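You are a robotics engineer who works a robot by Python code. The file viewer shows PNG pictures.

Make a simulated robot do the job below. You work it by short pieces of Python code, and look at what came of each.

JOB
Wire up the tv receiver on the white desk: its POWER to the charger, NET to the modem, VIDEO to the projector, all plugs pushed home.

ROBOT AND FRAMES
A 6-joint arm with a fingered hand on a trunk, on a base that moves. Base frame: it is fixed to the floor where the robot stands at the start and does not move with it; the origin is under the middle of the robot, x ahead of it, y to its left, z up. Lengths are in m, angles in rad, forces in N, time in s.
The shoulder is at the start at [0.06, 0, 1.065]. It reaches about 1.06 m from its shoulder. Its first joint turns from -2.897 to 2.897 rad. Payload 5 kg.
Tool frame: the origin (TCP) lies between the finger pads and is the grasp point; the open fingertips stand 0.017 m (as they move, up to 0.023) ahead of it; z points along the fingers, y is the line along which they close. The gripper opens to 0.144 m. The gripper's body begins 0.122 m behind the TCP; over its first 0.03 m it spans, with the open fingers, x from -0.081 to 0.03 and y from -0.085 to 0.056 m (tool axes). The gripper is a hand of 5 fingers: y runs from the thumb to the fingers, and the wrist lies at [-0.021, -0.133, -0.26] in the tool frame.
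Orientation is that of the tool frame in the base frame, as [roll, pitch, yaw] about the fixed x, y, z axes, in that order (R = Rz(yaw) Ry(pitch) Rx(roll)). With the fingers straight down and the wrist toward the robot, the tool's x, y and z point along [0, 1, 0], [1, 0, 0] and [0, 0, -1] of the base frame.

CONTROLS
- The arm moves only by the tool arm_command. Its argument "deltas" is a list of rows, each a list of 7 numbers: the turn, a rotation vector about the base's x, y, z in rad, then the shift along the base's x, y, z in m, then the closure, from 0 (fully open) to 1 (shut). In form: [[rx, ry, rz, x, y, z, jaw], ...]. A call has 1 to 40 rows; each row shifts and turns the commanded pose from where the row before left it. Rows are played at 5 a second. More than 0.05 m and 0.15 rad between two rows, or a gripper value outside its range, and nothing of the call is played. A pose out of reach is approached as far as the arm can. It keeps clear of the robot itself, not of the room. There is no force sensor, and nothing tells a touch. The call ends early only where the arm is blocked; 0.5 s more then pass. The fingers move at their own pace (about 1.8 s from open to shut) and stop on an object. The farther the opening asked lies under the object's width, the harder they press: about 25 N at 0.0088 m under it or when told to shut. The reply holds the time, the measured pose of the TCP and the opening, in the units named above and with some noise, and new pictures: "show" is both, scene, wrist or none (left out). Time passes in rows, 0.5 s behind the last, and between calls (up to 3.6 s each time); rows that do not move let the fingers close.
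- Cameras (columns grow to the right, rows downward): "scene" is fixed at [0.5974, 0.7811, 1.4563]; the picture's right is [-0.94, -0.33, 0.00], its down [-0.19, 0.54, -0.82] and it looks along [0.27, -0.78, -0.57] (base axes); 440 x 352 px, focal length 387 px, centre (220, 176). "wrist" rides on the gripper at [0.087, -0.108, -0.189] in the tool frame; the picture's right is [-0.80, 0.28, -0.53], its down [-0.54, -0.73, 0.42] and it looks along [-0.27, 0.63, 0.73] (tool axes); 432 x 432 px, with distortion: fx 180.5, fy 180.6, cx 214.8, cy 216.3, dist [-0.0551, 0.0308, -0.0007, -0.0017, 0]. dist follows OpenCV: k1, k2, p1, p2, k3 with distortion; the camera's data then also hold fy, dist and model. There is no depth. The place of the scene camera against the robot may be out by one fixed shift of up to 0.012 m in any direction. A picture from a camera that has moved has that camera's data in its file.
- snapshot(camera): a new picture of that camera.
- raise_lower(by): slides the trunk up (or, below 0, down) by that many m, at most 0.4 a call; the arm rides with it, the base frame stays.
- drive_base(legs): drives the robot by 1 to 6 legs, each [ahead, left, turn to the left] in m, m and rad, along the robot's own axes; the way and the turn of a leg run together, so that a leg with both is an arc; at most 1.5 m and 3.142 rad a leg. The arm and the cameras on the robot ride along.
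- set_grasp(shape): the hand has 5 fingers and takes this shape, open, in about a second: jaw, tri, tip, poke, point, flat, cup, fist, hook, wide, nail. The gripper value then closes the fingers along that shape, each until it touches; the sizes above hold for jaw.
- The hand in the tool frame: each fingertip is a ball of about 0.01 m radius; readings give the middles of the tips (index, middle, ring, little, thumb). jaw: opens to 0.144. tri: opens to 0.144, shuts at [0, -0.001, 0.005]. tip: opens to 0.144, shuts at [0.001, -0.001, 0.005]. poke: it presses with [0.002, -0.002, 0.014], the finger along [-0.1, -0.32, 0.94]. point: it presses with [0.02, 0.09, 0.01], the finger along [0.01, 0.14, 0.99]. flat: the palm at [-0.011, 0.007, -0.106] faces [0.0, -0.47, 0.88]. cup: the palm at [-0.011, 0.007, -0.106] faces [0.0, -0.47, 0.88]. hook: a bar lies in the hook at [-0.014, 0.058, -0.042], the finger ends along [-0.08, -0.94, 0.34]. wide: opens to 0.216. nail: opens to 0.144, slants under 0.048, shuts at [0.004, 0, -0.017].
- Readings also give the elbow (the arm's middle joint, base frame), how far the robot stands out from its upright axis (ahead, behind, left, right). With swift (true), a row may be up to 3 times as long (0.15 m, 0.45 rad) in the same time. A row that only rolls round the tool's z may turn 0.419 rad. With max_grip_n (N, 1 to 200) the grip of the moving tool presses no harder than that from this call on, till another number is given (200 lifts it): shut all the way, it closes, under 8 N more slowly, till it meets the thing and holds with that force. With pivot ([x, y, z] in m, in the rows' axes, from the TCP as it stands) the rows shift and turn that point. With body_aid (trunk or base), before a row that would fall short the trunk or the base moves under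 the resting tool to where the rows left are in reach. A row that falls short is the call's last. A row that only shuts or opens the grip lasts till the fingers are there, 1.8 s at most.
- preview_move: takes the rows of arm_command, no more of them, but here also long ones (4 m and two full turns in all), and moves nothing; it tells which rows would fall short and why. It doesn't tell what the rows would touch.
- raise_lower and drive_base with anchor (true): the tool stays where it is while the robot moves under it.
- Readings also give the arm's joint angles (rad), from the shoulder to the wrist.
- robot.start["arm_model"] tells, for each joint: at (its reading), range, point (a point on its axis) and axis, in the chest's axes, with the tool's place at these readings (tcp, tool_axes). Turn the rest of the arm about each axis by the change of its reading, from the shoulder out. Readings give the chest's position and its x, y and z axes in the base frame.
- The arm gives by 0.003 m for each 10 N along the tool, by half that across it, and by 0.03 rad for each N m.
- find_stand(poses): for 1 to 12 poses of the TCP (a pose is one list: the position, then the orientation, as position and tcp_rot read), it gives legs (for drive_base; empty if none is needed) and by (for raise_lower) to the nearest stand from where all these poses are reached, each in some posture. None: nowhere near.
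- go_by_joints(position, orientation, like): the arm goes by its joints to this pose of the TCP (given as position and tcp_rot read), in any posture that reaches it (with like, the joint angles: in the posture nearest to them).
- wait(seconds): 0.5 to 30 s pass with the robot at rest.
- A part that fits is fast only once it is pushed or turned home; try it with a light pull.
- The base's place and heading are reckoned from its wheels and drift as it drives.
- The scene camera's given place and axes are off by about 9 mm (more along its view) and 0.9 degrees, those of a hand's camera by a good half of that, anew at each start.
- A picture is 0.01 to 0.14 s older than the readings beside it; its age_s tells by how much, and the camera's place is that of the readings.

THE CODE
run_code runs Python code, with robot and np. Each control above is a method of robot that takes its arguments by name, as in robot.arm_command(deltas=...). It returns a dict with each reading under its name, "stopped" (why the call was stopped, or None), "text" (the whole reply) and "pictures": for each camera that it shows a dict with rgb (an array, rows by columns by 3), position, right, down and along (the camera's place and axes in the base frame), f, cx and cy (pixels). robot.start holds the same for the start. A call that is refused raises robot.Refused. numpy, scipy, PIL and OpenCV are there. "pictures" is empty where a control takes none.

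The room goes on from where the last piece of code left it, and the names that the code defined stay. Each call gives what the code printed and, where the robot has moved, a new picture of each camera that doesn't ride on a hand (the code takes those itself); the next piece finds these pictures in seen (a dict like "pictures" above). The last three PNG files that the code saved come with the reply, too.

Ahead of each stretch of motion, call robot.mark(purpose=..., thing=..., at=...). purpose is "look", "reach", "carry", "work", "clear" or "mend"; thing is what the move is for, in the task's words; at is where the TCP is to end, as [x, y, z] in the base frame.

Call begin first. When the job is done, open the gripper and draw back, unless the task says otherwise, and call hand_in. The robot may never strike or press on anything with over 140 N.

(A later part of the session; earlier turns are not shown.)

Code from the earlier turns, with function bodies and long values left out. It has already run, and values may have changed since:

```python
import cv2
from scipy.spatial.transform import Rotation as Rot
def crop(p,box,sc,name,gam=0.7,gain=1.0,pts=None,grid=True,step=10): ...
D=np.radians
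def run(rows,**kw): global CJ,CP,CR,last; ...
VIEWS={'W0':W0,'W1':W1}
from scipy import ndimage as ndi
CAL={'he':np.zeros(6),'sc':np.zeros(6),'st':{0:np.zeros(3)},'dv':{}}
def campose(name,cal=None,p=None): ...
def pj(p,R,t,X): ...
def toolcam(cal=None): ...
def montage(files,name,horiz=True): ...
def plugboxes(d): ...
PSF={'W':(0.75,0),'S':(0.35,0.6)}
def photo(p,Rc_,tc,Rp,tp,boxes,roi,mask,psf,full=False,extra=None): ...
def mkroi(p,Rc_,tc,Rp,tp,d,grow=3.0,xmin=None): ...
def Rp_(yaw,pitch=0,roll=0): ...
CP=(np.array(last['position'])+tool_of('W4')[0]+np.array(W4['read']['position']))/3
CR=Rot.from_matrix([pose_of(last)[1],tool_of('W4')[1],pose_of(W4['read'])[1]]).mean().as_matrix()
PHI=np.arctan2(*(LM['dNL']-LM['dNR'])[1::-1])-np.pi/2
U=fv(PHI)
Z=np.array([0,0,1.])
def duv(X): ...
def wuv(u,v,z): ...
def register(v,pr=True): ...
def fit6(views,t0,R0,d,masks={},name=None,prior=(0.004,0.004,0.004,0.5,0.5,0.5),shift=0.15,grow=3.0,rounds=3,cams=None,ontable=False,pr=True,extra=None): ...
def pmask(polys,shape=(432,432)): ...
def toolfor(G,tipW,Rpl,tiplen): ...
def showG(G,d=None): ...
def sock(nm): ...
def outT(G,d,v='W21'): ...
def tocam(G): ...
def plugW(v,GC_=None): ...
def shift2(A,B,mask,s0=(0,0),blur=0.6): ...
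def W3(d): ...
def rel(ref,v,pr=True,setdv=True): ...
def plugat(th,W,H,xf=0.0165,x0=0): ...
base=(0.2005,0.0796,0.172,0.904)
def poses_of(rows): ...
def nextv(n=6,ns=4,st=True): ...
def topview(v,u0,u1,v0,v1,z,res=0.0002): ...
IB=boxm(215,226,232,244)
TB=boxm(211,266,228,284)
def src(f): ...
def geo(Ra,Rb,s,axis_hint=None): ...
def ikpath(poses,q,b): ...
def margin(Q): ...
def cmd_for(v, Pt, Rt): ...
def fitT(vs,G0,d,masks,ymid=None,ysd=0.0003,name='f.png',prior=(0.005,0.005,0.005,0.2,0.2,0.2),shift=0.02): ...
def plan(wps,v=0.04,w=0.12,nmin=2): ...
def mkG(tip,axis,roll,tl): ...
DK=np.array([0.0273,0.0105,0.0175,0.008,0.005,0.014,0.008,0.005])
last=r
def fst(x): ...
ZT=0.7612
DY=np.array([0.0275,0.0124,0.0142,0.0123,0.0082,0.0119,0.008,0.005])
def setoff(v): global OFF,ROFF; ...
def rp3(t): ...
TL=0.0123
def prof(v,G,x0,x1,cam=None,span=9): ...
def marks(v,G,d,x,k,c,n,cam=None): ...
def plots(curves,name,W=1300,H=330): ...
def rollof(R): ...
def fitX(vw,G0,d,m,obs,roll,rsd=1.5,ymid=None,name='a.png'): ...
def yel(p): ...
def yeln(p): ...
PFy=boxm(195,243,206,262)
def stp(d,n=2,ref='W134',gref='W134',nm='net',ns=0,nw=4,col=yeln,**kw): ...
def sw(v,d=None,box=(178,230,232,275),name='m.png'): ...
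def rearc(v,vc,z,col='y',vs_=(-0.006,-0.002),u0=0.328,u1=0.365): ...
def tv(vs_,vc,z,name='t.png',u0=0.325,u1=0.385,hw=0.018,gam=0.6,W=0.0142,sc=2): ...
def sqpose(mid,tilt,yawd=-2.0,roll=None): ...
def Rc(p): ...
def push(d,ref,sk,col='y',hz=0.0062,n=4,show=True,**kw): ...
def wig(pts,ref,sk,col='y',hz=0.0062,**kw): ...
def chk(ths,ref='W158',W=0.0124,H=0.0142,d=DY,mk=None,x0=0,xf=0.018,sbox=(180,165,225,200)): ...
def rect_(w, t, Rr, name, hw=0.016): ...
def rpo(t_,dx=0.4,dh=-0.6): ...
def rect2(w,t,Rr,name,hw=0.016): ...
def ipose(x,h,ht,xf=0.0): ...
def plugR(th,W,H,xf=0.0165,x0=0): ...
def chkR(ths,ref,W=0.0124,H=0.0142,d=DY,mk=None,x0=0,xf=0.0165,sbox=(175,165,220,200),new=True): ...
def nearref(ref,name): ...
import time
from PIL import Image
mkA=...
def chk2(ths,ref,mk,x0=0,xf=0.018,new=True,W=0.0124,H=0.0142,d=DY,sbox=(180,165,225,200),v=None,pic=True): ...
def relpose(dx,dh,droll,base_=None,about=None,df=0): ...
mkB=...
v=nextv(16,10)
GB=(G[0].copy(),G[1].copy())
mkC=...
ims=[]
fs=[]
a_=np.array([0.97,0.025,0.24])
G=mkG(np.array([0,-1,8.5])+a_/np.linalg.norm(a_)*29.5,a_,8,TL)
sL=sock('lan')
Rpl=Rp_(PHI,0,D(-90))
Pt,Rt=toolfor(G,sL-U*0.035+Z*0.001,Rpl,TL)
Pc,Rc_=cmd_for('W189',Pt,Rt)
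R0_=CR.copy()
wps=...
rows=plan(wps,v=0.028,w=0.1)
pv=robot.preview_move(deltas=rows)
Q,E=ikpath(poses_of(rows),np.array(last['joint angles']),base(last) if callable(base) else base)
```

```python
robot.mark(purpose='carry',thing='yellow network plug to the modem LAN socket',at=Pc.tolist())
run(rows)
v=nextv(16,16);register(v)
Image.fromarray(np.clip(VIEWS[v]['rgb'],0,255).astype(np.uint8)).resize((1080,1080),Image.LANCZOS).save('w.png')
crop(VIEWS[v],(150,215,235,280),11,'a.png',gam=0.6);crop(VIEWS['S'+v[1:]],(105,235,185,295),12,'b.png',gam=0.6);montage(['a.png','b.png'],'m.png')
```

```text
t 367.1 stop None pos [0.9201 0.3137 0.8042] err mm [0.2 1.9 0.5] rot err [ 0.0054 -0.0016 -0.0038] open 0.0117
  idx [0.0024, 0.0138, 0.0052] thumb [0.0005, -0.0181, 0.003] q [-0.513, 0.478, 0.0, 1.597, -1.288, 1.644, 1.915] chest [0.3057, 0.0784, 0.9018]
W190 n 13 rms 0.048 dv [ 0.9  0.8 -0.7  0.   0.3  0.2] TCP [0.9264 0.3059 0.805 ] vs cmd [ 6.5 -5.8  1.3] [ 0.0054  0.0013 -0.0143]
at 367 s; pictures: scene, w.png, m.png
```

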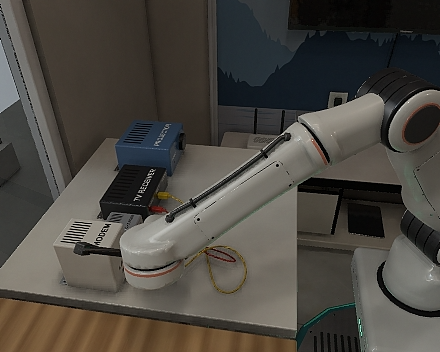

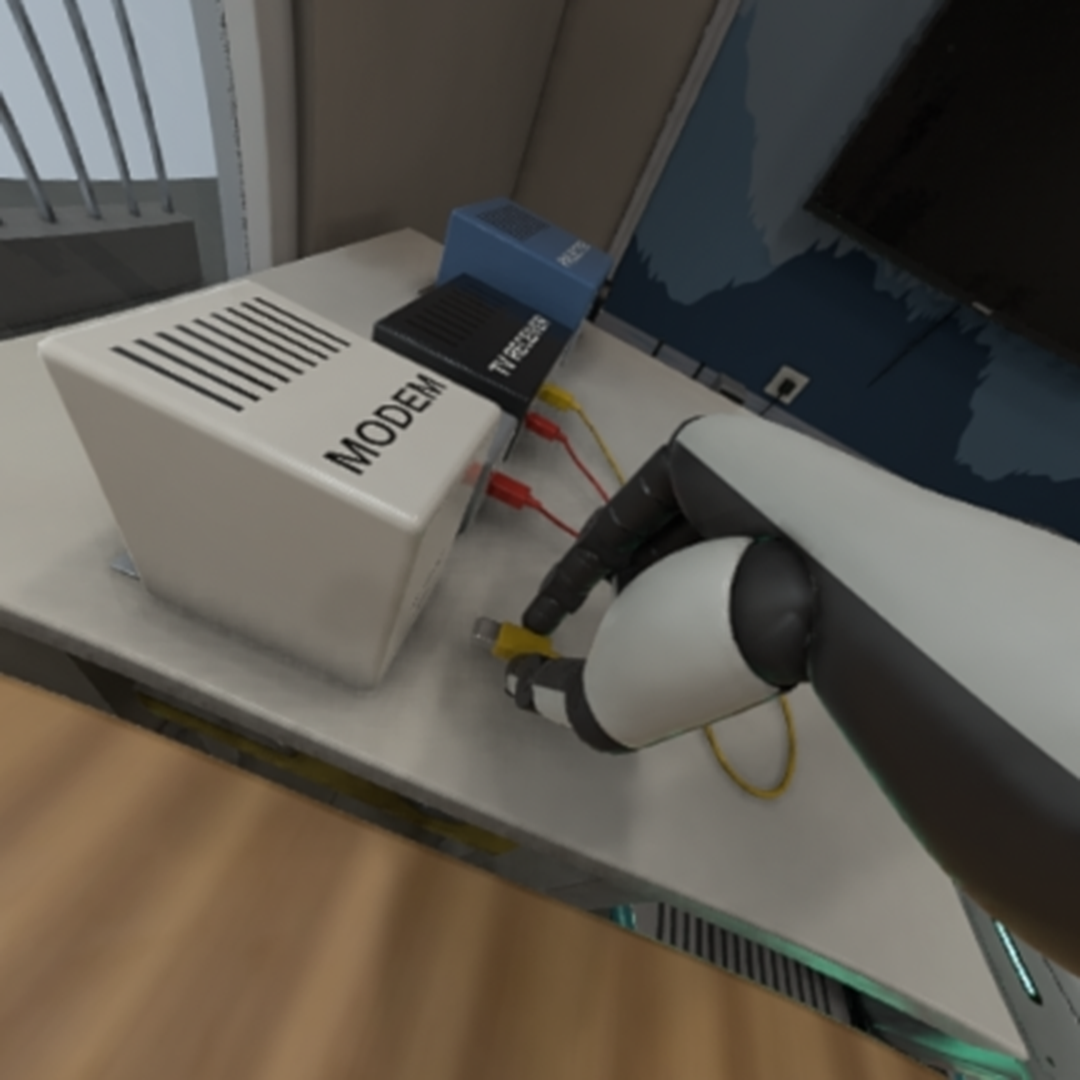

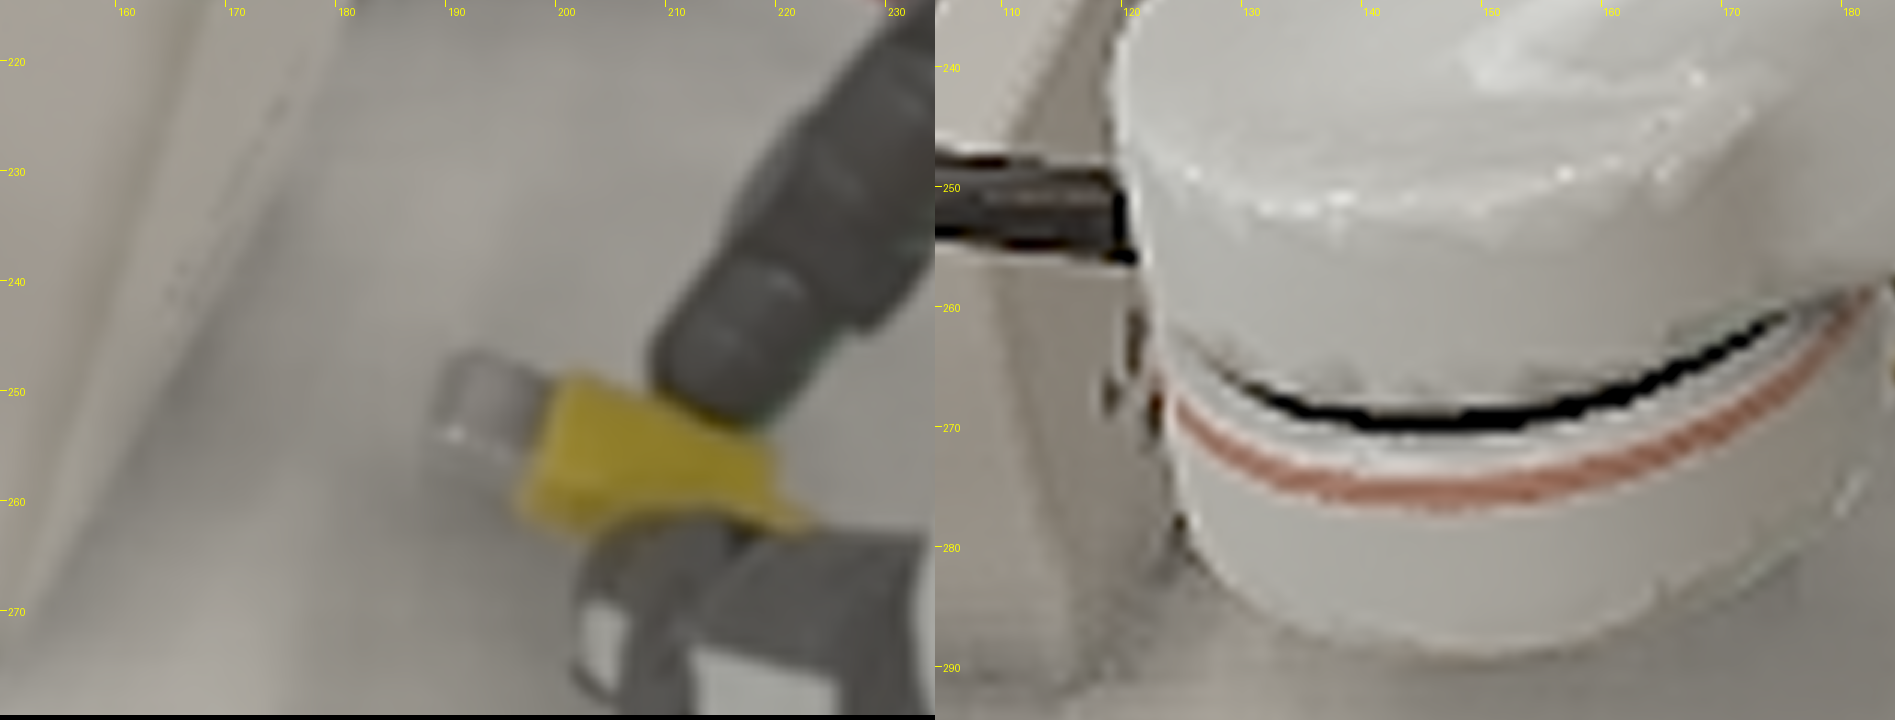

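```python
for f in [photo, plugboxes, mkroi, pj, toolcam, outT, plugW, crop, montage, topview, shift2]:
    try: print(src(f))
    except Exception as e: print('ERR',f,e)
print(PSF,DY,DK,TB,IB,PFy)
import inspect
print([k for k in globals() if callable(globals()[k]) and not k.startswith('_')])
```

```text
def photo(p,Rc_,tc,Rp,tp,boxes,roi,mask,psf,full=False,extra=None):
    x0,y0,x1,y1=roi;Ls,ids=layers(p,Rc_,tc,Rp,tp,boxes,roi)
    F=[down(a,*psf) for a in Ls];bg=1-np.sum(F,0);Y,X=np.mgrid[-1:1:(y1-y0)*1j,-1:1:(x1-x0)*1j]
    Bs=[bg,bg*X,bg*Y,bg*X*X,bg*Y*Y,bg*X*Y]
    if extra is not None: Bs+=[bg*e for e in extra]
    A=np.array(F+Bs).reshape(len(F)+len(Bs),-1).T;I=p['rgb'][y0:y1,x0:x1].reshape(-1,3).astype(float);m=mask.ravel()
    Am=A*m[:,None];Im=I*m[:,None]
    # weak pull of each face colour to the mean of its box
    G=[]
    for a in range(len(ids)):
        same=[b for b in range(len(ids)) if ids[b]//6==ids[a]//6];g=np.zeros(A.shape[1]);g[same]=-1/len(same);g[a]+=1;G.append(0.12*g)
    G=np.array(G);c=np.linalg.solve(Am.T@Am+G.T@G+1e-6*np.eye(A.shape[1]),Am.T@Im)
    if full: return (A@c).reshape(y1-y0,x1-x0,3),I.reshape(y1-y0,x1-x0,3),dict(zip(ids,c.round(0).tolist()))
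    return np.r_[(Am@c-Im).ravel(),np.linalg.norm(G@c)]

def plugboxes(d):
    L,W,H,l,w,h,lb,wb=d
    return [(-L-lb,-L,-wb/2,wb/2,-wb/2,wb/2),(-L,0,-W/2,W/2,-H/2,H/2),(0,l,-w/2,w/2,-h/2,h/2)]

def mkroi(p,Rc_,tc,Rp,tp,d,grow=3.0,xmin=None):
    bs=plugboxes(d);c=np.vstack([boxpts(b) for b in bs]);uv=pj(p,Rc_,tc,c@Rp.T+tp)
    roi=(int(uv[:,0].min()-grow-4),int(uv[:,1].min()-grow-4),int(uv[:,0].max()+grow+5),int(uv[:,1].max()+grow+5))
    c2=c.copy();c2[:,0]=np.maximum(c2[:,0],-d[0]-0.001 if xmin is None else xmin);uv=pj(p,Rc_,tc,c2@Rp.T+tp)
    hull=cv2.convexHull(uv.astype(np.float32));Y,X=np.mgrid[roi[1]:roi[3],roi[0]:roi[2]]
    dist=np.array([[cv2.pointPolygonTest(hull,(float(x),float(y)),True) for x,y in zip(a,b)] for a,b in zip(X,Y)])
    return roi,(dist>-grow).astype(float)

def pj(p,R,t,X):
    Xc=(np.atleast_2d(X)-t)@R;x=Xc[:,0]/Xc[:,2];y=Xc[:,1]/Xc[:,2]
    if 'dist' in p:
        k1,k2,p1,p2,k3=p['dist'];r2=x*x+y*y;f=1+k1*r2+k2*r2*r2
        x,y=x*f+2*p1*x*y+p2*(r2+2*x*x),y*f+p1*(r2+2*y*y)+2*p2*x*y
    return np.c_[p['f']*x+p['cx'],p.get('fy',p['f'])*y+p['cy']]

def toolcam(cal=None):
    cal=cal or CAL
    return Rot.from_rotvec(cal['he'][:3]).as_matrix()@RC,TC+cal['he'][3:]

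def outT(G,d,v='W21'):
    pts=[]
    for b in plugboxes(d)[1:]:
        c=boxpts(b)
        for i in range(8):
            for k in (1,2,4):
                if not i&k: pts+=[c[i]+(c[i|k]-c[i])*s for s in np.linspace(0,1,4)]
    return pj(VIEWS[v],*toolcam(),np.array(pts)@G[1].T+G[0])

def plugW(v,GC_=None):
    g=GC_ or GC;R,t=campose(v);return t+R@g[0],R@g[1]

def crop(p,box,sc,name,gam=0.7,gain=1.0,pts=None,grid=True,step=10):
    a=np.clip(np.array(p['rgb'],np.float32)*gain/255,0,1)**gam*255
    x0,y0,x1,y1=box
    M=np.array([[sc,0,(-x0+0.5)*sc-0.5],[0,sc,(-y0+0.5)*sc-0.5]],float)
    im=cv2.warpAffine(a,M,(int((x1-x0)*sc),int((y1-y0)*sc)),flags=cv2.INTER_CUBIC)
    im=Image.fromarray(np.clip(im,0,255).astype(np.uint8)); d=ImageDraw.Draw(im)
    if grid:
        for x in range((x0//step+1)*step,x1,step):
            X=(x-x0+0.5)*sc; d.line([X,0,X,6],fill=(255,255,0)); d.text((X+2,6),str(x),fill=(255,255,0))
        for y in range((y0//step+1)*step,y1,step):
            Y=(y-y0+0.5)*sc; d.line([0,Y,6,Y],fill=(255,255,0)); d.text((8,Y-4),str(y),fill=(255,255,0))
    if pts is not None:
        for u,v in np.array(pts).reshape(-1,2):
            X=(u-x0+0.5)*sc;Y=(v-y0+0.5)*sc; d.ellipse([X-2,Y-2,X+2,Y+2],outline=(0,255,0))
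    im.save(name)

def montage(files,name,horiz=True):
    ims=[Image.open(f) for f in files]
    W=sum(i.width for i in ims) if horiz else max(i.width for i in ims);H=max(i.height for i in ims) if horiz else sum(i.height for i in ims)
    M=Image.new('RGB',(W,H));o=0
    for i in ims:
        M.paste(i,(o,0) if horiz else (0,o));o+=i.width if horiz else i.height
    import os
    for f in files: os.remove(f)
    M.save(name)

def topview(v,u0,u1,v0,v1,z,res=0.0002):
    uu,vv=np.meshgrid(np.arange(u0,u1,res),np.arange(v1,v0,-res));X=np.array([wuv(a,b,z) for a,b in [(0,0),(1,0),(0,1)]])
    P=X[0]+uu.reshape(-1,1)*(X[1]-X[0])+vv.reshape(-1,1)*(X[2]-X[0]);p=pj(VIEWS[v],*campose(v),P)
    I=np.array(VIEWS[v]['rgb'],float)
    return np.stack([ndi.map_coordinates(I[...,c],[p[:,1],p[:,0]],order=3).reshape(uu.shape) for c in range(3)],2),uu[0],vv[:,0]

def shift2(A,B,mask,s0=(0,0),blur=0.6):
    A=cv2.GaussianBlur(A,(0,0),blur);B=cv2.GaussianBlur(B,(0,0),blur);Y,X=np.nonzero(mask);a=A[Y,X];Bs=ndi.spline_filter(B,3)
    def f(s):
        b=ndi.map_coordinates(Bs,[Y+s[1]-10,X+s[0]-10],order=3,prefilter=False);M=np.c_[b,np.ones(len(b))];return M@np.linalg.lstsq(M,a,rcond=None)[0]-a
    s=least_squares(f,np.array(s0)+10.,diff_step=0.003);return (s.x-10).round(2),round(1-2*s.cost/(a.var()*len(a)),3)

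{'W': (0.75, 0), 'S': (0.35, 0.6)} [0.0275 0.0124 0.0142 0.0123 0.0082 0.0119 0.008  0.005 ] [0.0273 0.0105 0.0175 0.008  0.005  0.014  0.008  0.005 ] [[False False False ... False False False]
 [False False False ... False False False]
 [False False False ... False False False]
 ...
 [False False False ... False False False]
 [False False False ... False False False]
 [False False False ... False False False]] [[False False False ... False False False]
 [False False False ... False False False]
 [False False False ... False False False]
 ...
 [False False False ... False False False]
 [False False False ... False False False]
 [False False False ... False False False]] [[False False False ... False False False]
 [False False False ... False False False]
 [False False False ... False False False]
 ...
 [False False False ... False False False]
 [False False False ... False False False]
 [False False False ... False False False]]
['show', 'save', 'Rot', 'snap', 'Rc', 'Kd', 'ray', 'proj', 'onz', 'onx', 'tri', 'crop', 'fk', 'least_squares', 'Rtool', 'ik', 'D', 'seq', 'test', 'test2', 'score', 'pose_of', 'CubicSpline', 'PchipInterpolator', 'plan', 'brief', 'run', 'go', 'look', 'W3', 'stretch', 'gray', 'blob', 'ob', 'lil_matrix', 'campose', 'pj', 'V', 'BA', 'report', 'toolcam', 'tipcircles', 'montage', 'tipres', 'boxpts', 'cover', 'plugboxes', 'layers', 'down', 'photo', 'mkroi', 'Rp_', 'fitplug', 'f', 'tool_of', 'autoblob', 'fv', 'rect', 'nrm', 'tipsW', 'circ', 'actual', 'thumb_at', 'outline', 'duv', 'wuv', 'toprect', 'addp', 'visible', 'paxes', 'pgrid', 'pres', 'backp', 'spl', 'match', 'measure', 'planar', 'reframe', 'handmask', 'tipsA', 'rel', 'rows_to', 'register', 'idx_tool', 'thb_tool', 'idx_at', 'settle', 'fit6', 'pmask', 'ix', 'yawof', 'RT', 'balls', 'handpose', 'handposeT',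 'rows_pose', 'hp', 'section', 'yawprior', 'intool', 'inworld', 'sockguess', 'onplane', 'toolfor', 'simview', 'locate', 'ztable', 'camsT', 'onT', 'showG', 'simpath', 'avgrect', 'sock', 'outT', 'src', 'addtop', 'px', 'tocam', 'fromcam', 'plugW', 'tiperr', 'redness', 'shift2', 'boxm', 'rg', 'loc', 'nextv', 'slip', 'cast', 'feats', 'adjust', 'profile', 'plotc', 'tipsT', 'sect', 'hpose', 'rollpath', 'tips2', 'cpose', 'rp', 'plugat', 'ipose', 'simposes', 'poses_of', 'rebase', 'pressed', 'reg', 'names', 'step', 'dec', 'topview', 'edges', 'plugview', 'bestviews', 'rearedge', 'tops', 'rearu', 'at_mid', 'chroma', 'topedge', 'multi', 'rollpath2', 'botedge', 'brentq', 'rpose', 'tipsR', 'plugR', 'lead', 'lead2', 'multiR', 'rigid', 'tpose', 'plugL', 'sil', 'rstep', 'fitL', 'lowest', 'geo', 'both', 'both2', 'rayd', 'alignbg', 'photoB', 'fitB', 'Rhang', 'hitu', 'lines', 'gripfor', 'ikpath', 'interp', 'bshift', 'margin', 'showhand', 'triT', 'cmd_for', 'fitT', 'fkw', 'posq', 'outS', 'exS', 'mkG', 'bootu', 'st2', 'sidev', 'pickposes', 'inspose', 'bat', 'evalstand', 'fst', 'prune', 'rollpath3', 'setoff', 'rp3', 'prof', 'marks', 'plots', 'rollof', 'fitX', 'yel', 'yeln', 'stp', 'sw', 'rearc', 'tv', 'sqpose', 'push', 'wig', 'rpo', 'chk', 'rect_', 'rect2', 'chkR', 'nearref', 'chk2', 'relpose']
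at 367 s; pictures: none, as the robot has not moved
```

```python
import itertools
def bevbox(x0,x1,hy,hz,r,rf=None,back=True):
    # half-spaces n.x<=d of a box with chamfered edges; returns normals, offsets, group names
    c=np.array([(x0+x1)/2,0,0]);h=np.array([(x1-x0)/2,hy,hz]);N=[];Dd=[];g=[]
    for s in itertools.product((-1,0,1),repeat=3):
        s=np.array(s);k=np.abs(s).sum()
        if k==0 or (not back and s[0]<0 and k>1): continue
        rr=r if (rf is None or s[0]<=0) else rf
        n=s/np.sqrt(k);N.append(n);Dd.append(n@c+np.abs(n)@(h-rr)+rr);g.append(tuple(s))
    return np.array(N),np.array(Dd),g
_RC={}
def raysfor(v,roi,ss=5):
    key=(v,roi,ss)
    if key not in _RC:
        p=VIEWS[v];x0,y0,x1,y1=roi;rs=np.random.RandomState(0)
        Y,X=np.mgrid[0:(y1-y0)*ss,0:(x1-x0)*ss].astype(float);X=x0-0.5+(X+rs.rand(*X.shape))/ss;Y=y0-0.5+(Y+rs.rand(*X.shape))/ss
        K=np.array([[p['f'],0,p['cx']],[0,p.get('fy',p['f']),p['cy']],[0,0,1]])
        u=cv2.undistortPoints(np.c_[X.ravel(),Y.ravel()].reshape(-1,1,2),K,np.array(p.get('dist',[0,0,0,0,0]),float)).reshape(-1,2)
        _RC[key]=(np.c_[u,np.ones(len(u))].astype(np.float32),X.shape)
    return _RC[key]
def render2(v,cam,R,t,parts,roi,ss=5):
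    d,shp=raysfor(v,roi,ss);A=(R.T@cam[0]).astype(np.float32);o=R.T@(cam[1]-t);dd=d@A.T
    best=np.full(len(d),9.,np.float32);ID=np.full(len(d),-1);names=[]
    for pi,(N,Dd,g) in enumerate(parts):
        den=dd@N.T.astype(np.float32);num=(Dd-N@o).astype(np.float32);tt=num/np.where(np.abs(den)<1e-9,1e-9,den)
        tin=np.where(den<0,tt,-9);k=tin.argmax(1);ti=tin[np.arange(len(k)),k];to=np.where(den>0,tt,9).min(1)
        h=(ti<to)&(ti<best);best[h]=ti[h];ID[h]=k[h]+len(names);names+=[(pi,)+s for s in g]
    return ID.reshape(shp),(o+dd*best[:,None]).reshape(*shp,3),names
def dn(a,sig,ss=5):
    a=cv2.GaussianBlur(a.astype(np.float32),(0,0),ss*np.sqrt(sig**2+1/12));return a[ss//2::ss,ss//2::ss]
def parts_(m):
    L,W,H,l_,w,h,rb,rt,rf=np.array(m)/1000
    return [bevbox(-L,0,W/2,H/2,rb),bevbox(-0.001,l_,w/2,h/2,rt,rf,back=False),bevbox(-L-0.009,-L+0.001,0.0028,0.0028,0.0027,back=False)]
def photo2(v,cam,R,t,parts,roi,mask,groups=None,sig=0.75,full=False,pw=1.0):
    ID,X,names=render2(v,cam,R,t,parts,roi)
    if groups is None:
        cnt=np.bincount(ID[ID>=0],minlength=len(names));groups=[i for i in range(len(names)) if cnt[i]>0]
    Ls=[];pr=[]
    for pi in range(len(parts)):
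        ids=[i for i in range(len(names)) if names[i][0]==pi];cov=(ID>=ids[0])&(ID<=ids[-1]);Ls.append(dn(cov,sig));pr.append(0)
        if pi==2: continue
        xs=(X[...,0]-(-0.0137 if pi==0 else 0.006))/(0.0137 if pi==0 else 0.006)
        Nn=np.zeros((len(names)+1,3));Nn[ids]=parts[pi][0]
        for a in range(3):
            for sg in (-1,1):
                if any(names[i][1+a]==sg for i in groups if names[i][0]==pi):
                    w_=np.maximum(Nn[:,a]*sg,0)**2;im=w_[ID];Ls.append(dn(im,sig));pr.append(0.03)
                    if a>0: Ls.append(dn(im*xs,sig));pr.append(0.3)
        for i in groups:
            if names[i][0]==pi and np.abs(names[i][1:]).sum()>=2: Ls.append(dn(ID==i,sig));pr.append(0.12)
    x0,y0,x1,y1=roi;bg=1-dn(ID>=0,sig);Y,Xg=np.mgrid[-1:1:(y1-y0)*1j,-1:1:(x1-x0)*1j]
    Bs=[bg*Xg**i*Y**j for i in range(4) for j in range(4-i)];pr+=[0.001]*len(Bs)
    A=np.array(Ls+Bs).reshape(len(pr),-1).T.astype(float);I=(np.array(VIEWS[v]['rgb'][y0:y1,x0:x1],float).reshape(-1,3)/128)**pw*128/pw;m=mask.ravel()>0
    pr=np.array(pr);c=np.linalg.solve(A[m].T@A[m]+np.diag(pr**2+1e-8),A[m].T@I[m])
    if full: return (np.maximum(A@c,0)*pw/128).reshape(y1-y0,x1-x0,3)**(1/pw)*128,(I*pw/128).reshape(y1-y0,x1-x0,3)**(1/pw)*128,groups
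    return np.r_[(A[m]@c-I[m]).ravel(),(pr[:,None]*c).ravel()]
MY=np.array([27.5,12.4,14.2,12.3,8.2,11.9,1.0,0.6,1.0])
def fit2(v,cam,t0,R0,m,mk,extra=None,free=(),sig=0.75,fsig=False,name=None,its=7,prior=(5,5,5,20,20,20),noise=3.0,grow=2.5,pw=1.0,d=None):
    d=np.r_[np.array(m[:6])/1000,0.008,0.005];roi,mask=mkroi(VIEWS[v],*cam,R0,t0,d,grow);mask=mask*(1 if mk is None else mk[roi[1]:roi[3],roi[0]:roi[2]])
    pv=np.array([-0.005,0,0]);free=list(free);n=6+len(free)+fsig;x=np.zeros(n)
    def un(x):
        R=R0@Rot.from_rotvec(D(x[3:6])).as_matrix();t=t0+R0@(x[:3]/1000+pv)-R@pv;mm=np.array(m,float);mm[free]+=x[6:6+len(free)]
        return t,R,mm,sig+(x[-1]*0.3 if fsig else 0)
    groups=photo2(v,cam,R0,t0,parts_(m),roi,mask,full=True)[2];pri=np.r_[prior,[0.7]*len(free),[1]*fsig];h=np.r_[[0.12]*3,[0.9,0.6,0.6],[0.2]*len(free),[0.15]*fsig]
    def f(x):
        t,R,mm,sg=un(x);return np.r_[photo2(v,cam,R,t,parts_(mm),roi,mask,groups,sg,pw=pw)/noise,x/pri,[] if extra is None else extra(t,R)]
    r=f(x)
    for it in range(its):
        J=np.array([(f(x+h[i]*e)-f(x-h[i]*e))/2/h[i] for i,e in enumerate(np.eye(n))]).T;dx=-np.linalg.solve(J.T@J,J.T@r);ok=False
        for a in (1.0,0.5,0.25):
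            r2=f(x+a*dx)
            if r2@r2<r@r: x=x+a*dx;dr=r@r-r2@r2;r=r2;ok=True;break
        if not ok or dr<0.3: break
    t,R,mm,sg=un(x);sd=np.sqrt(np.diag(np.linalg.inv(J.T@J)))
    if name:
        M,I,_=photo2(v,cam,R,t,parts_(mm),roi,mask,groups,sg,True,pw=pw);mm_=mask[...,None];im=np.vstack([I,M*mm_+I*(1-mm_)*0.5,128+(I-M)*mm_*6])
        Image.fromarray((np.clip(im/255,0,1)**0.7*255).astype(np.uint8)).resize((im.shape[1]*10,im.shape[0]*10),Image.BICUBIC).save(name)
    return t,R,mm,sg,r@r/2,np.sqrt(r@r/(3*mask.sum()))*noise,sd
mkD=pmask([[(200.5,272),(201,266),(204,262.3),(208,260),(213,259.5),(218,260.5),(222,261.5),(240,260),(240,295),(200,295)],[(207,248),(209,251.5),(212,253.5),(216,254.8),(221,253.5),(235,240),(225,228),(210,238)]])
def ypin(ym,sd=0.0002): return lambda t,R:[((t-R[:,0]*t[0]/R[0,0])[1]-ym)/sd*3]
t_=time.time()
for pw in (1.0,2.2):
    o=fit2('W190',toolcam(),G[0]+[0.0005,-0.0003,0],G[1],MY,mkD,extra=ypin(-0.0012),fsig=True,name='f%d.png'%pw,pw=pw)
    showG(o);print('roll',rollof(o[1]),o[2:6],o[6].round(2),'pinch',((o[0]-o[1][:,0]*o[0][0]/o[1][0,0])*1000).round(2),'tip',((o[0]+o[1][:,0]*TL)*1000).round(2),time.time()-t_)
montage(['f1.png','f2.png'],'f.png')
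```

```text
G front mm [17.24 -0.99 12.71] axis [0.966 0.016 0.26 ] wide [ 0.041 -0.995 -0.091]
roll 5.640177263045832 (array([27.5, 12.4, 14.2, 12.3,  8.2, 11.9,  1. ,  0.6,  1. ]), np.float64(1.1426781824265375), np.float64(1534.5708054637253), np.float64(4.5284118743983885)) [0.03 0.03 0.03 0.34 0.12 0.12 0.07] pinch [ 0.   -1.28  8.07] tip [29.11 -0.8  15.91] 3.90107798576355
G front mm [17.18 -1.72 13.25] axis [ 0.965 -0.029  0.259] wide [-0.009 -0.997 -0.077]
roll 4.115266151616682 (array([27.5, 12.4, 14.2, 12.3,  8.2, 11.9,  1. ,  0.6,  1. ]), np.float64(0.8009672139326183), np.float64(313.24379600694516), np.float64(2.0459437713339756)) [0.05 0.09 0.06 0.78 0.22 0.36 0.12] pinch [ 0.   -1.2   8.64] tip [29.06 -2.07 16.44] 15.283801317214966
at 367 s; pictures: f.png
```

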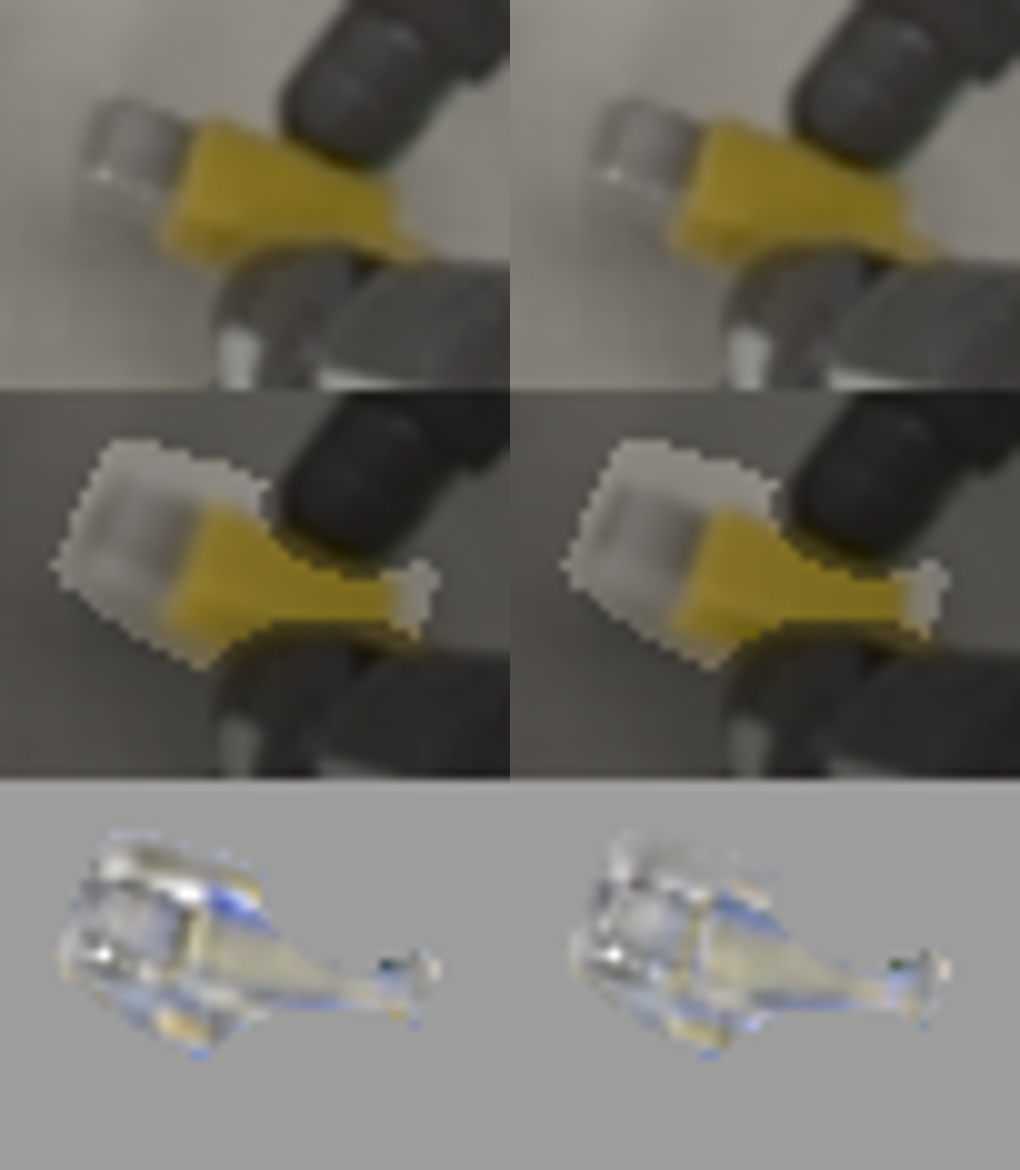

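```python
def rep(o):
    print('front',(o[0]*1000).round(2),'axis',o[1][:,0].round(3),'roll %.1f'%rollof(o[1]),'pinch',((o[0]-o[1][:,0]*o[0][0]/o[1][0,0])*1000).round(2),'tip',((o[0]+o[1][:,0]*TL)*1000).round(2),'sig %.2f cost %.1f rms %.2f'%o[3:6],o[2].round(2),o[6].round(2))
t_=time.time();res=[]
for k,(ax_,dz) in enumerate([((0.965,-0.029,0.259),1.0),((0.93,0.03,0.36),1.0),((0.985,-0.06,0.16),1.0)]):
    a_=np.array(ax_);a_/=np.linalg.norm(a_);G0=mkG(np.array([17.2,-1.5-0.1,13.25+dz])+a_*12.3,a_,5,TL)
    o=fit2('W190',toolcam(),*G0,MY,mkD,extra=ypin(-0.0012),name='f%d.png'%k,pw=2.2,sig=0.75,its=12,noise=1.5);rep(o);res.append(o);print(time.time()-t_)
montage(['f0.png','f1.png','f2.png'],'f.png')
```

```text
front [16.63 -2.13 14.81] axis [ 0.956 -0.05   0.29 ] roll 5.2 pinch [ 0.   -1.27  9.77] tip [28.39 -2.74 18.38] sig 0.75 cost 926.6 rms 1.75 [27.5 12.4 14.2 12.3  8.2 11.9  1.   0.6  1. ] [0.02 0.05 0.04 0.27 0.13 0.16]
11.38444447517395
front [16.65 -1.94 14.67] axis [ 0.938 -0.02   0.347] roll 5.7 pinch [ 0.   -1.59  8.52] tip [28.18 -2.18 18.94] sig 0.75 cost 1042.1 rms 1.86 [27.5 12.4 14.2 12.3  8.2 11.9  1.   0.6  1. ] [0.03 0.04 0.04 0.4  0.14 0.19]
19.598732948303223
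front [17.25 -2.29 13.98] axis [ 0.974 -0.069  0.214] roll 3.2 pinch [ 0.   -1.06 10.2 ] tip [29.23 -3.14 16.61] sig 0.75 cost 972.0 rms 1.80 [27.5 12.4 14.2 12.3  8.2 11.9  1.   0.6  1. ] [0.03 0.05 0.04 0.38 0.14 0.19]
27.27238655090332
at 367 s; pictures: f.png
```

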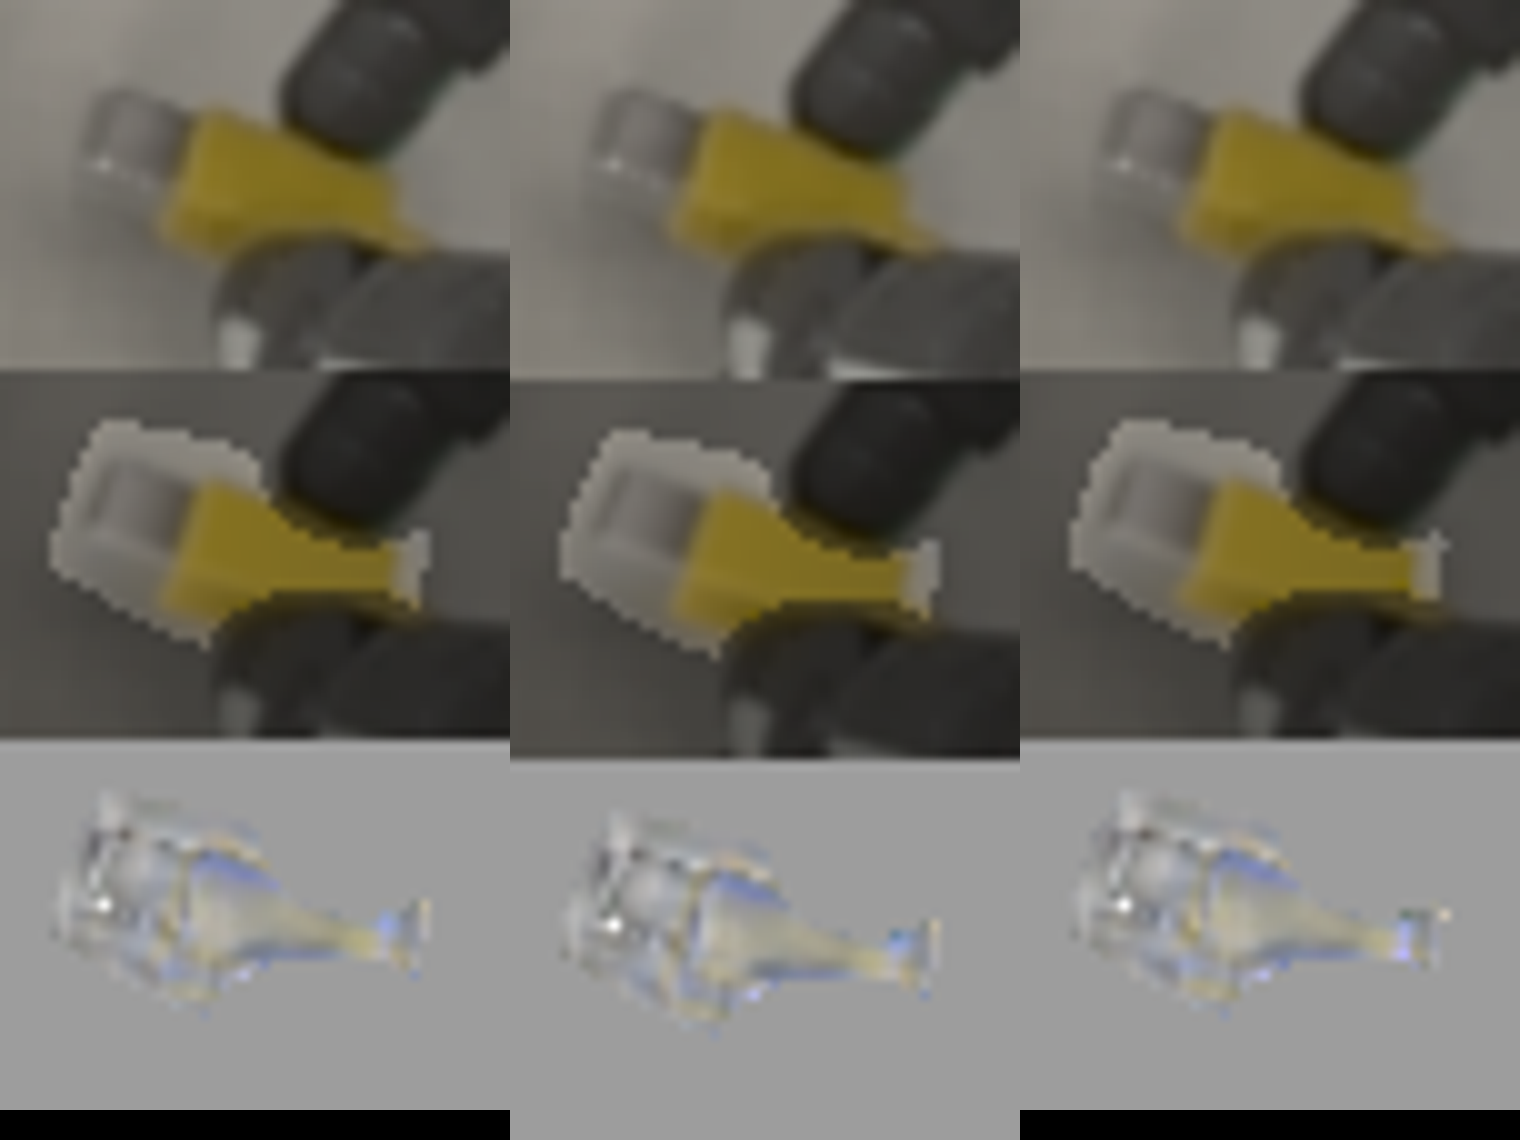

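```python
YCC=np.array([[0.299,0.587,0.114],[-0.1687,-0.3313,0.5],[0.5,-0.4187,-0.0813]]);YCCi=np.linalg.inv(YCC)
def photo2(v,cam,R,t,parts,roi,mask,groups=None,sig=0.75,full=False,pw=1.0):
    sc_=CS[0];ID,X,names=render2(v,cam,R,t,parts,roi)
    if groups is None:
        cnt=np.bincount(ID[ID>=0],minlength=len(names));groups=[i for i in range(len(names)) if cnt[i]>0]
    Ls=[];pr=[];kc=[]
    for pi in range(len(parts)):
        ids=[i for i in range(len(names)) if names[i][0]==pi];cov=(ID>=ids[0])&(ID<=ids[-1]);Ls.append(dn(cov,sig));pr.append(0);kc.append(1)
        if pi==2: continue
        xs=(X[...,0]-(-0.0137 if pi==0 else 0.006))/(0.0137 if pi==0 else 0.006)
        Nn=np.zeros((len(names)+1,3));Nn[ids]=parts[pi][0]
        for a in range(3):
            for sg in (-1,1):
                if any(names[i][1+a]==sg for i in groups if names[i][0]==pi):
                    w_=np.maximum(Nn[:,a]*sg,0)**2;im=w_[ID];Ls.append(dn(im,sig));pr.append(0.03);kc.append(1 if pi==0 else 10)
                    if a>0: Ls.append(dn(im*xs,sig));pr.append(0.2);kc.append(1 if pi==0 else 10)
        for i in groups:
            if names[i][0]==pi and np.abs(names[i][1:]).sum()>=2: Ls.append(dn(ID==i,sig));pr.append(0.1 if pi==0 else 0.04);kc.append(5 if pi==0 else 30)
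    x0,y0,x1,y1=roi;bg=1-dn(ID>=0,sig);Y,Xg=np.mgrid[-1:1:(y1-y0)*1j,-1:1:(x1-x0)*1j]
    Bs=[bg*Xg**i*Y**j for i in range(4) for j in range(4-i)];pr+=[0.001]*len(Bs);kc+=[1]+[300]*(len(Bs)-1)
    S=np.array(Ls+Bs,float);I=np.array(VIEWS[v]['rgb'][y0:y1,x0:x1],float).reshape(-1,3)@YCC.T;m=mask.ravel()>0;pr=np.array(pr);kc=np.array(kc)
    A=S.reshape(len(pr),-1).T;Ac=ndi.gaussian_filter(S,(0,sc_,sc_),mode='nearest').reshape(len(pr),-1).T;mc=ndi.binary_erosion(mask>0,iterations=1).ravel()
    Yl=(I[:,0]/128)**pw*128;c=np.linalg.solve(A[m].T@A[m]+np.diag(pr**2+1e-8),A[m].T@Yl[m]);Ym=(np.maximum(A@c,1e-3)/128)**(1/pw)*128
    cc=np.linalg.solve(Ac[mc].T@Ac[mc]+np.diag((pr*kc)**2+1e-8),Ac[mc].T@I[mc,1:])
    if full: return (np.c_[Ym,Ac@cc]@YCCi.T).reshape(y1-y0,x1-x0,3),(I@YCCi.T).reshape(y1-y0,x1-x0,3),groups
    return np.r_[(Ym-I[:,0])[m],CS[1]*(Ac[mc]@cc-I[mc,1:]).ravel(),pr*c/pw,CS[1]*((pr*kc)[:,None]*cc).ravel()]
CS=[0.7,1.0]
o=res[0];cam=toolcam();d_=np.r_[MY[:6]/1000,0.008,0.005];roi,mask=mkroi(VIEWS['W190'],*cam,o[1],o[0],d_,2.5);mask=mask*mkD[roi[1]:roi[3],roi[0]:roi[2]]
for pw in (1,2.2):
  for sg in (0.55,0.7,0.85):
    out=[]
    for cs in (0,0.4,0.6,0.8,1.0):
        CS[0]=cs;r=photo2('W190',cam,o[1],o[0],parts_(MY),roi,mask,None,sg,pw=pw);n=int(mask.sum());out.append(round(float(r@r)))
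    print(pw,sg,round(float(r[:n]@r[:n])),out)
```

```text
1 0.55 3309 [4981, 4761, 4175, 3839, 3657]
1 0.7 3039 [4235, 4091, 3711, 3497, 3393]
1 0.85 3071 [3935, 3849, 3628, 3514, 3477]
2.2 0.55 3470 [5052, 4832, 4246, 3910, 3728]
2.2 0.7 3195 [4272, 4128, 3748, 3534, 3430]
2.2 0.85 3227 [3930, 3843, 3623, 3509, 3472]
at 367 s; pictures: none, as the robot has not moved
```

```python
CS=[0.9,1.5];t_=time.time();res=[]
for k,(ax_,dz) in enumerate([((0.965,-0.029,0.259),0.5),((0.93,0.03,0.36),0.5),((0.985,-0.06,0.16),0.5)]):
    a_=np.array(ax_);a_/=np.linalg.norm(a_);G0=mkG(np.array([17.0,-1.5-0.1,13.25+dz])+a_*12.3,a_,5,TL)
    o=fit2('W190',toolcam(),*G0,MY,mkD,extra=ypin(-0.0012),name='f%d.png'%k,pw=1,sig=0.75,its=12,noise=2.5,free=(1,2,4,5,6));rep(o);res.append(o);print(time.time()-t_)
montage(['f0.png','f1.png','f2.png'],'f.png')
```

```text
front [16.77 -2.41 14.77] axis [ 0.95  -0.065  0.306] roll 3.0 pinch [ 0.   -1.25  9.37] tip [28.45 -3.22 18.54] sig 0.75 cost 267.6 rms 1.58 [27.5  13.96 13.96 12.3  10.06 11.64  2.36  0.6   1.  ] [0.05 0.09 0.05 0.77 0.19 0.37 0.3  0.16 0.19 0.13 0.13]
15.132313966751099
front [16.6  -2.25 14.97] axis [ 0.955 -0.055  0.293] roll 5.6 pinch [ 0.   -1.29  9.88] tip [28.34 -2.93 18.57] sig 0.75 cost 273.7 rms 1.59 [27.5  13.15 14.   12.3   8.85 11.79  2.16  0.6   1.  ] [0.04 0.1  0.05 0.44 0.22 0.28 0.22 0.17 0.15 0.07 0.14]
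39.35525417327881
front [17.48 -2.32 13.29] axis [ 0.981 -0.058  0.186] roll 5.3 pinch [ 0.   -1.3   9.97] tip [29.54 -3.03 15.58] sig 0.75 cost 401.2 rms 1.94 [27.5  11.97 14.33 12.3   8.13 12.87  1.56  0.6   1.  ] [0.06 0.09 0.05 0.67 0.19 0.32 0.21 0.18 0.15 0.09 0.15]
46.33758330345154
at 367 s; pictures: f.png
```

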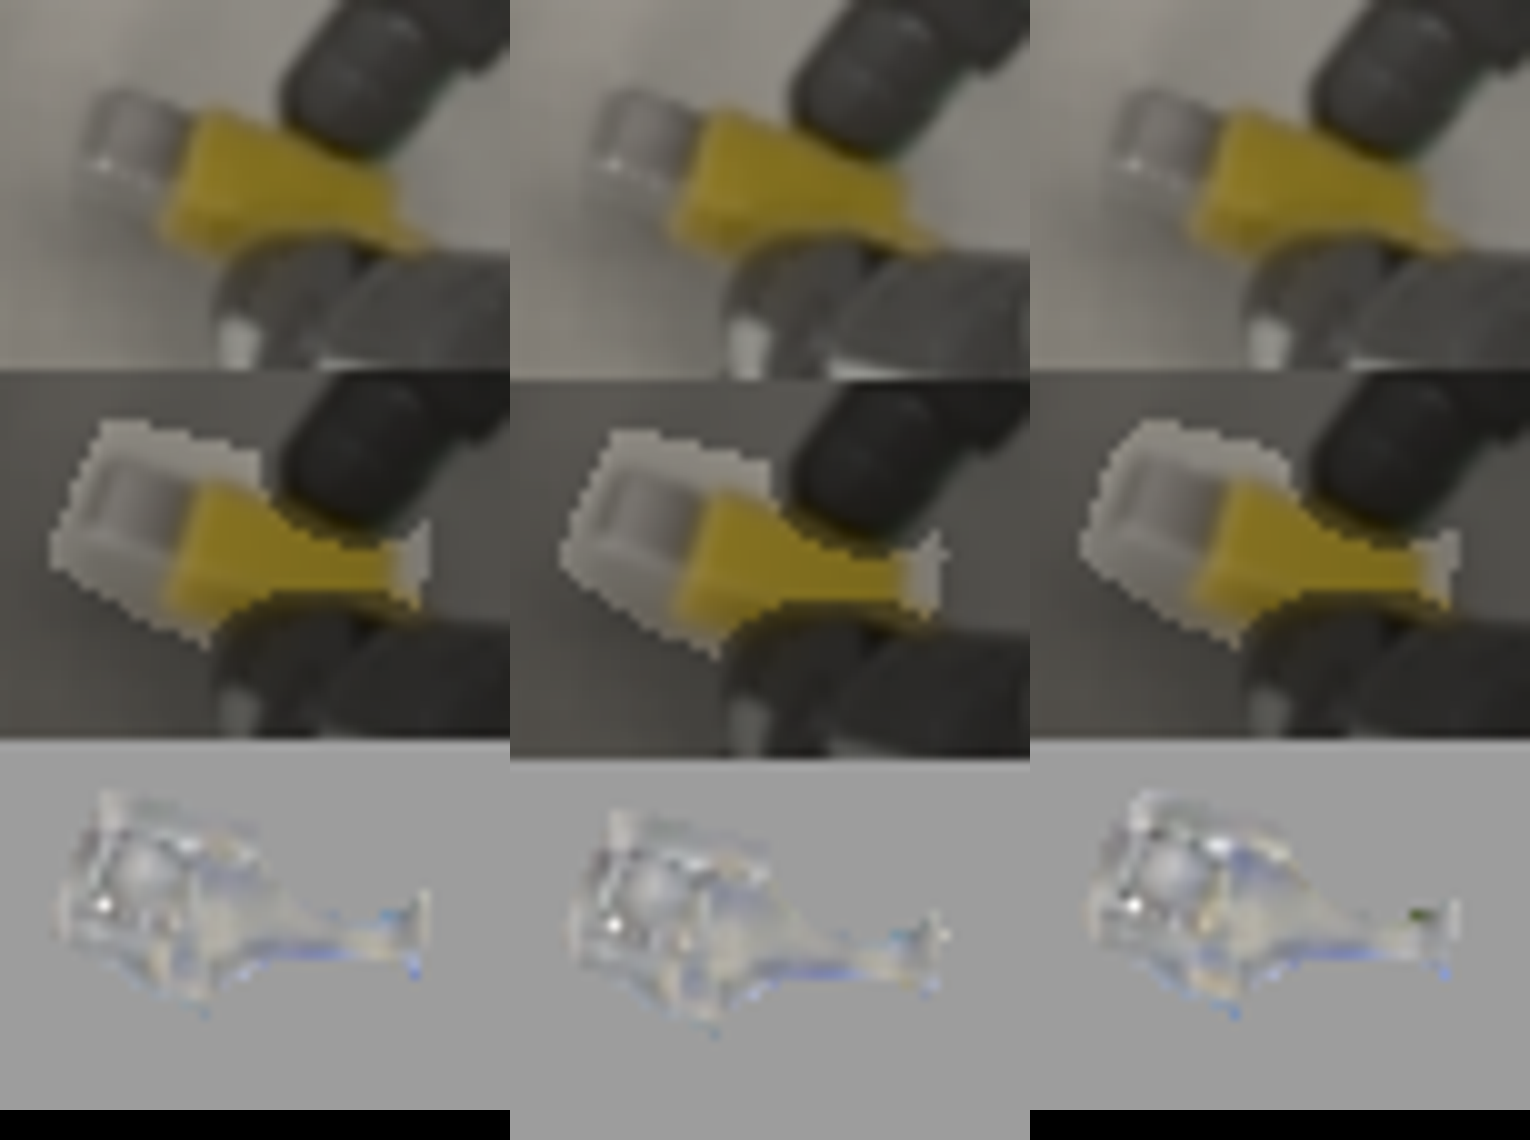

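```python
MY2=np.array([27.5,13.0,14.1,12.3,8.6,11.8,2.0,0.6,1.0]);t_=time.time()
def ondesk(m):
    N,Dd,g=parts_(m)[0];L,W,H=m[:3]/1000;r=m[6]/1000
    return lambda t,R:[((t-R[:,0]*L/2)[2]-(abs(R[2,1])*(W/2-r)+abs(R[2,2])*(H/2-r)+r)-ZT)/0.0002]
def repW(o):
    e=np.degrees(Rot.from_matrix(o[1]).as_euler('xyz'));print('front',o[0].round(4),'roll %.1f pitch-up %.1f yaw %.1f'%(e[0],-e[1],e[2]),'cost %.1f rms %.2f'%o[4:6],o[2].round(2),o[6].round(2))
fs=[];RW={}
for w,th,x0,mk_ in [('W184',39,0.001,mkA),('W185',55,0.0013,mkA),('W186',69,0.0015,mkB),('W188',76,0.002,mkB)]:
    t0_,R0_=plugat(th,0.0124,0.0142,xf=0.0176,x0=x0);R0_=Rot.from_rotvec(Z*D(-1.3)).as_matrix()@R0_
    o=fit6([w],t0_,R0_,DY,masks={w:mk_},ontable=True,shift=0.02,prior=(0.005,0.005,0.005,0.005,0.005,0.02),pr=False)
    o=fit2(w,campose(w),o[0],o[1],MY2,mk_,extra=ondesk(MY2),name=w+'.png',its=8,noise=2.5);print(w,end=' ');repW(o);fs.append(w+'.png');RW[w]=o
montage(fs,'f.png');print(time.time()-t_)
```

```text
W184 front [ 0.9692 -0.042   0.7704] roll -43.7 pitch-up 1.6 yaw -46.9 cost 255.0 rms 1.56 [27.5 13.  14.1 12.3  8.6 11.8  2.   0.6  1. ] [0.06 0.06 0.08 0.46 0.4  0.27]
W185 front [ 0.9712 -0.04    0.7696] roll -55.3 pitch-up -1.7 yaw -47.1 cost 275.3 rms 1.57 [27.5 13.  14.1 12.3  8.6 11.8  2.   0.6  1. ] [0.09 0.08 0.09 0.47 0.6  0.51]
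W186 front [ 0.9726 -0.0384  0.7692] roll -72.7 pitch-up -1.8 yaw -48.2 cost 393.6 rms 1.78 [27.5 13.  14.1 12.3  8.6 11.8  2.   0.6  1. ] [0.05 0.07 0.07 0.34 0.35 0.3 ]
W188 front [ 0.9737 -0.0373  0.77  ] roll -85.1 pitch-up 3.2 yaw -46.2 cost 608.6 rms 2.25 [27.5 13.  14.1 12.3  8.6 11.8  2.   0.6  1. ] [0.06 0.07 0.08 0.35 0.2  0.2 ]
38.017762660980225
at 367 s; pictures: f.png
```

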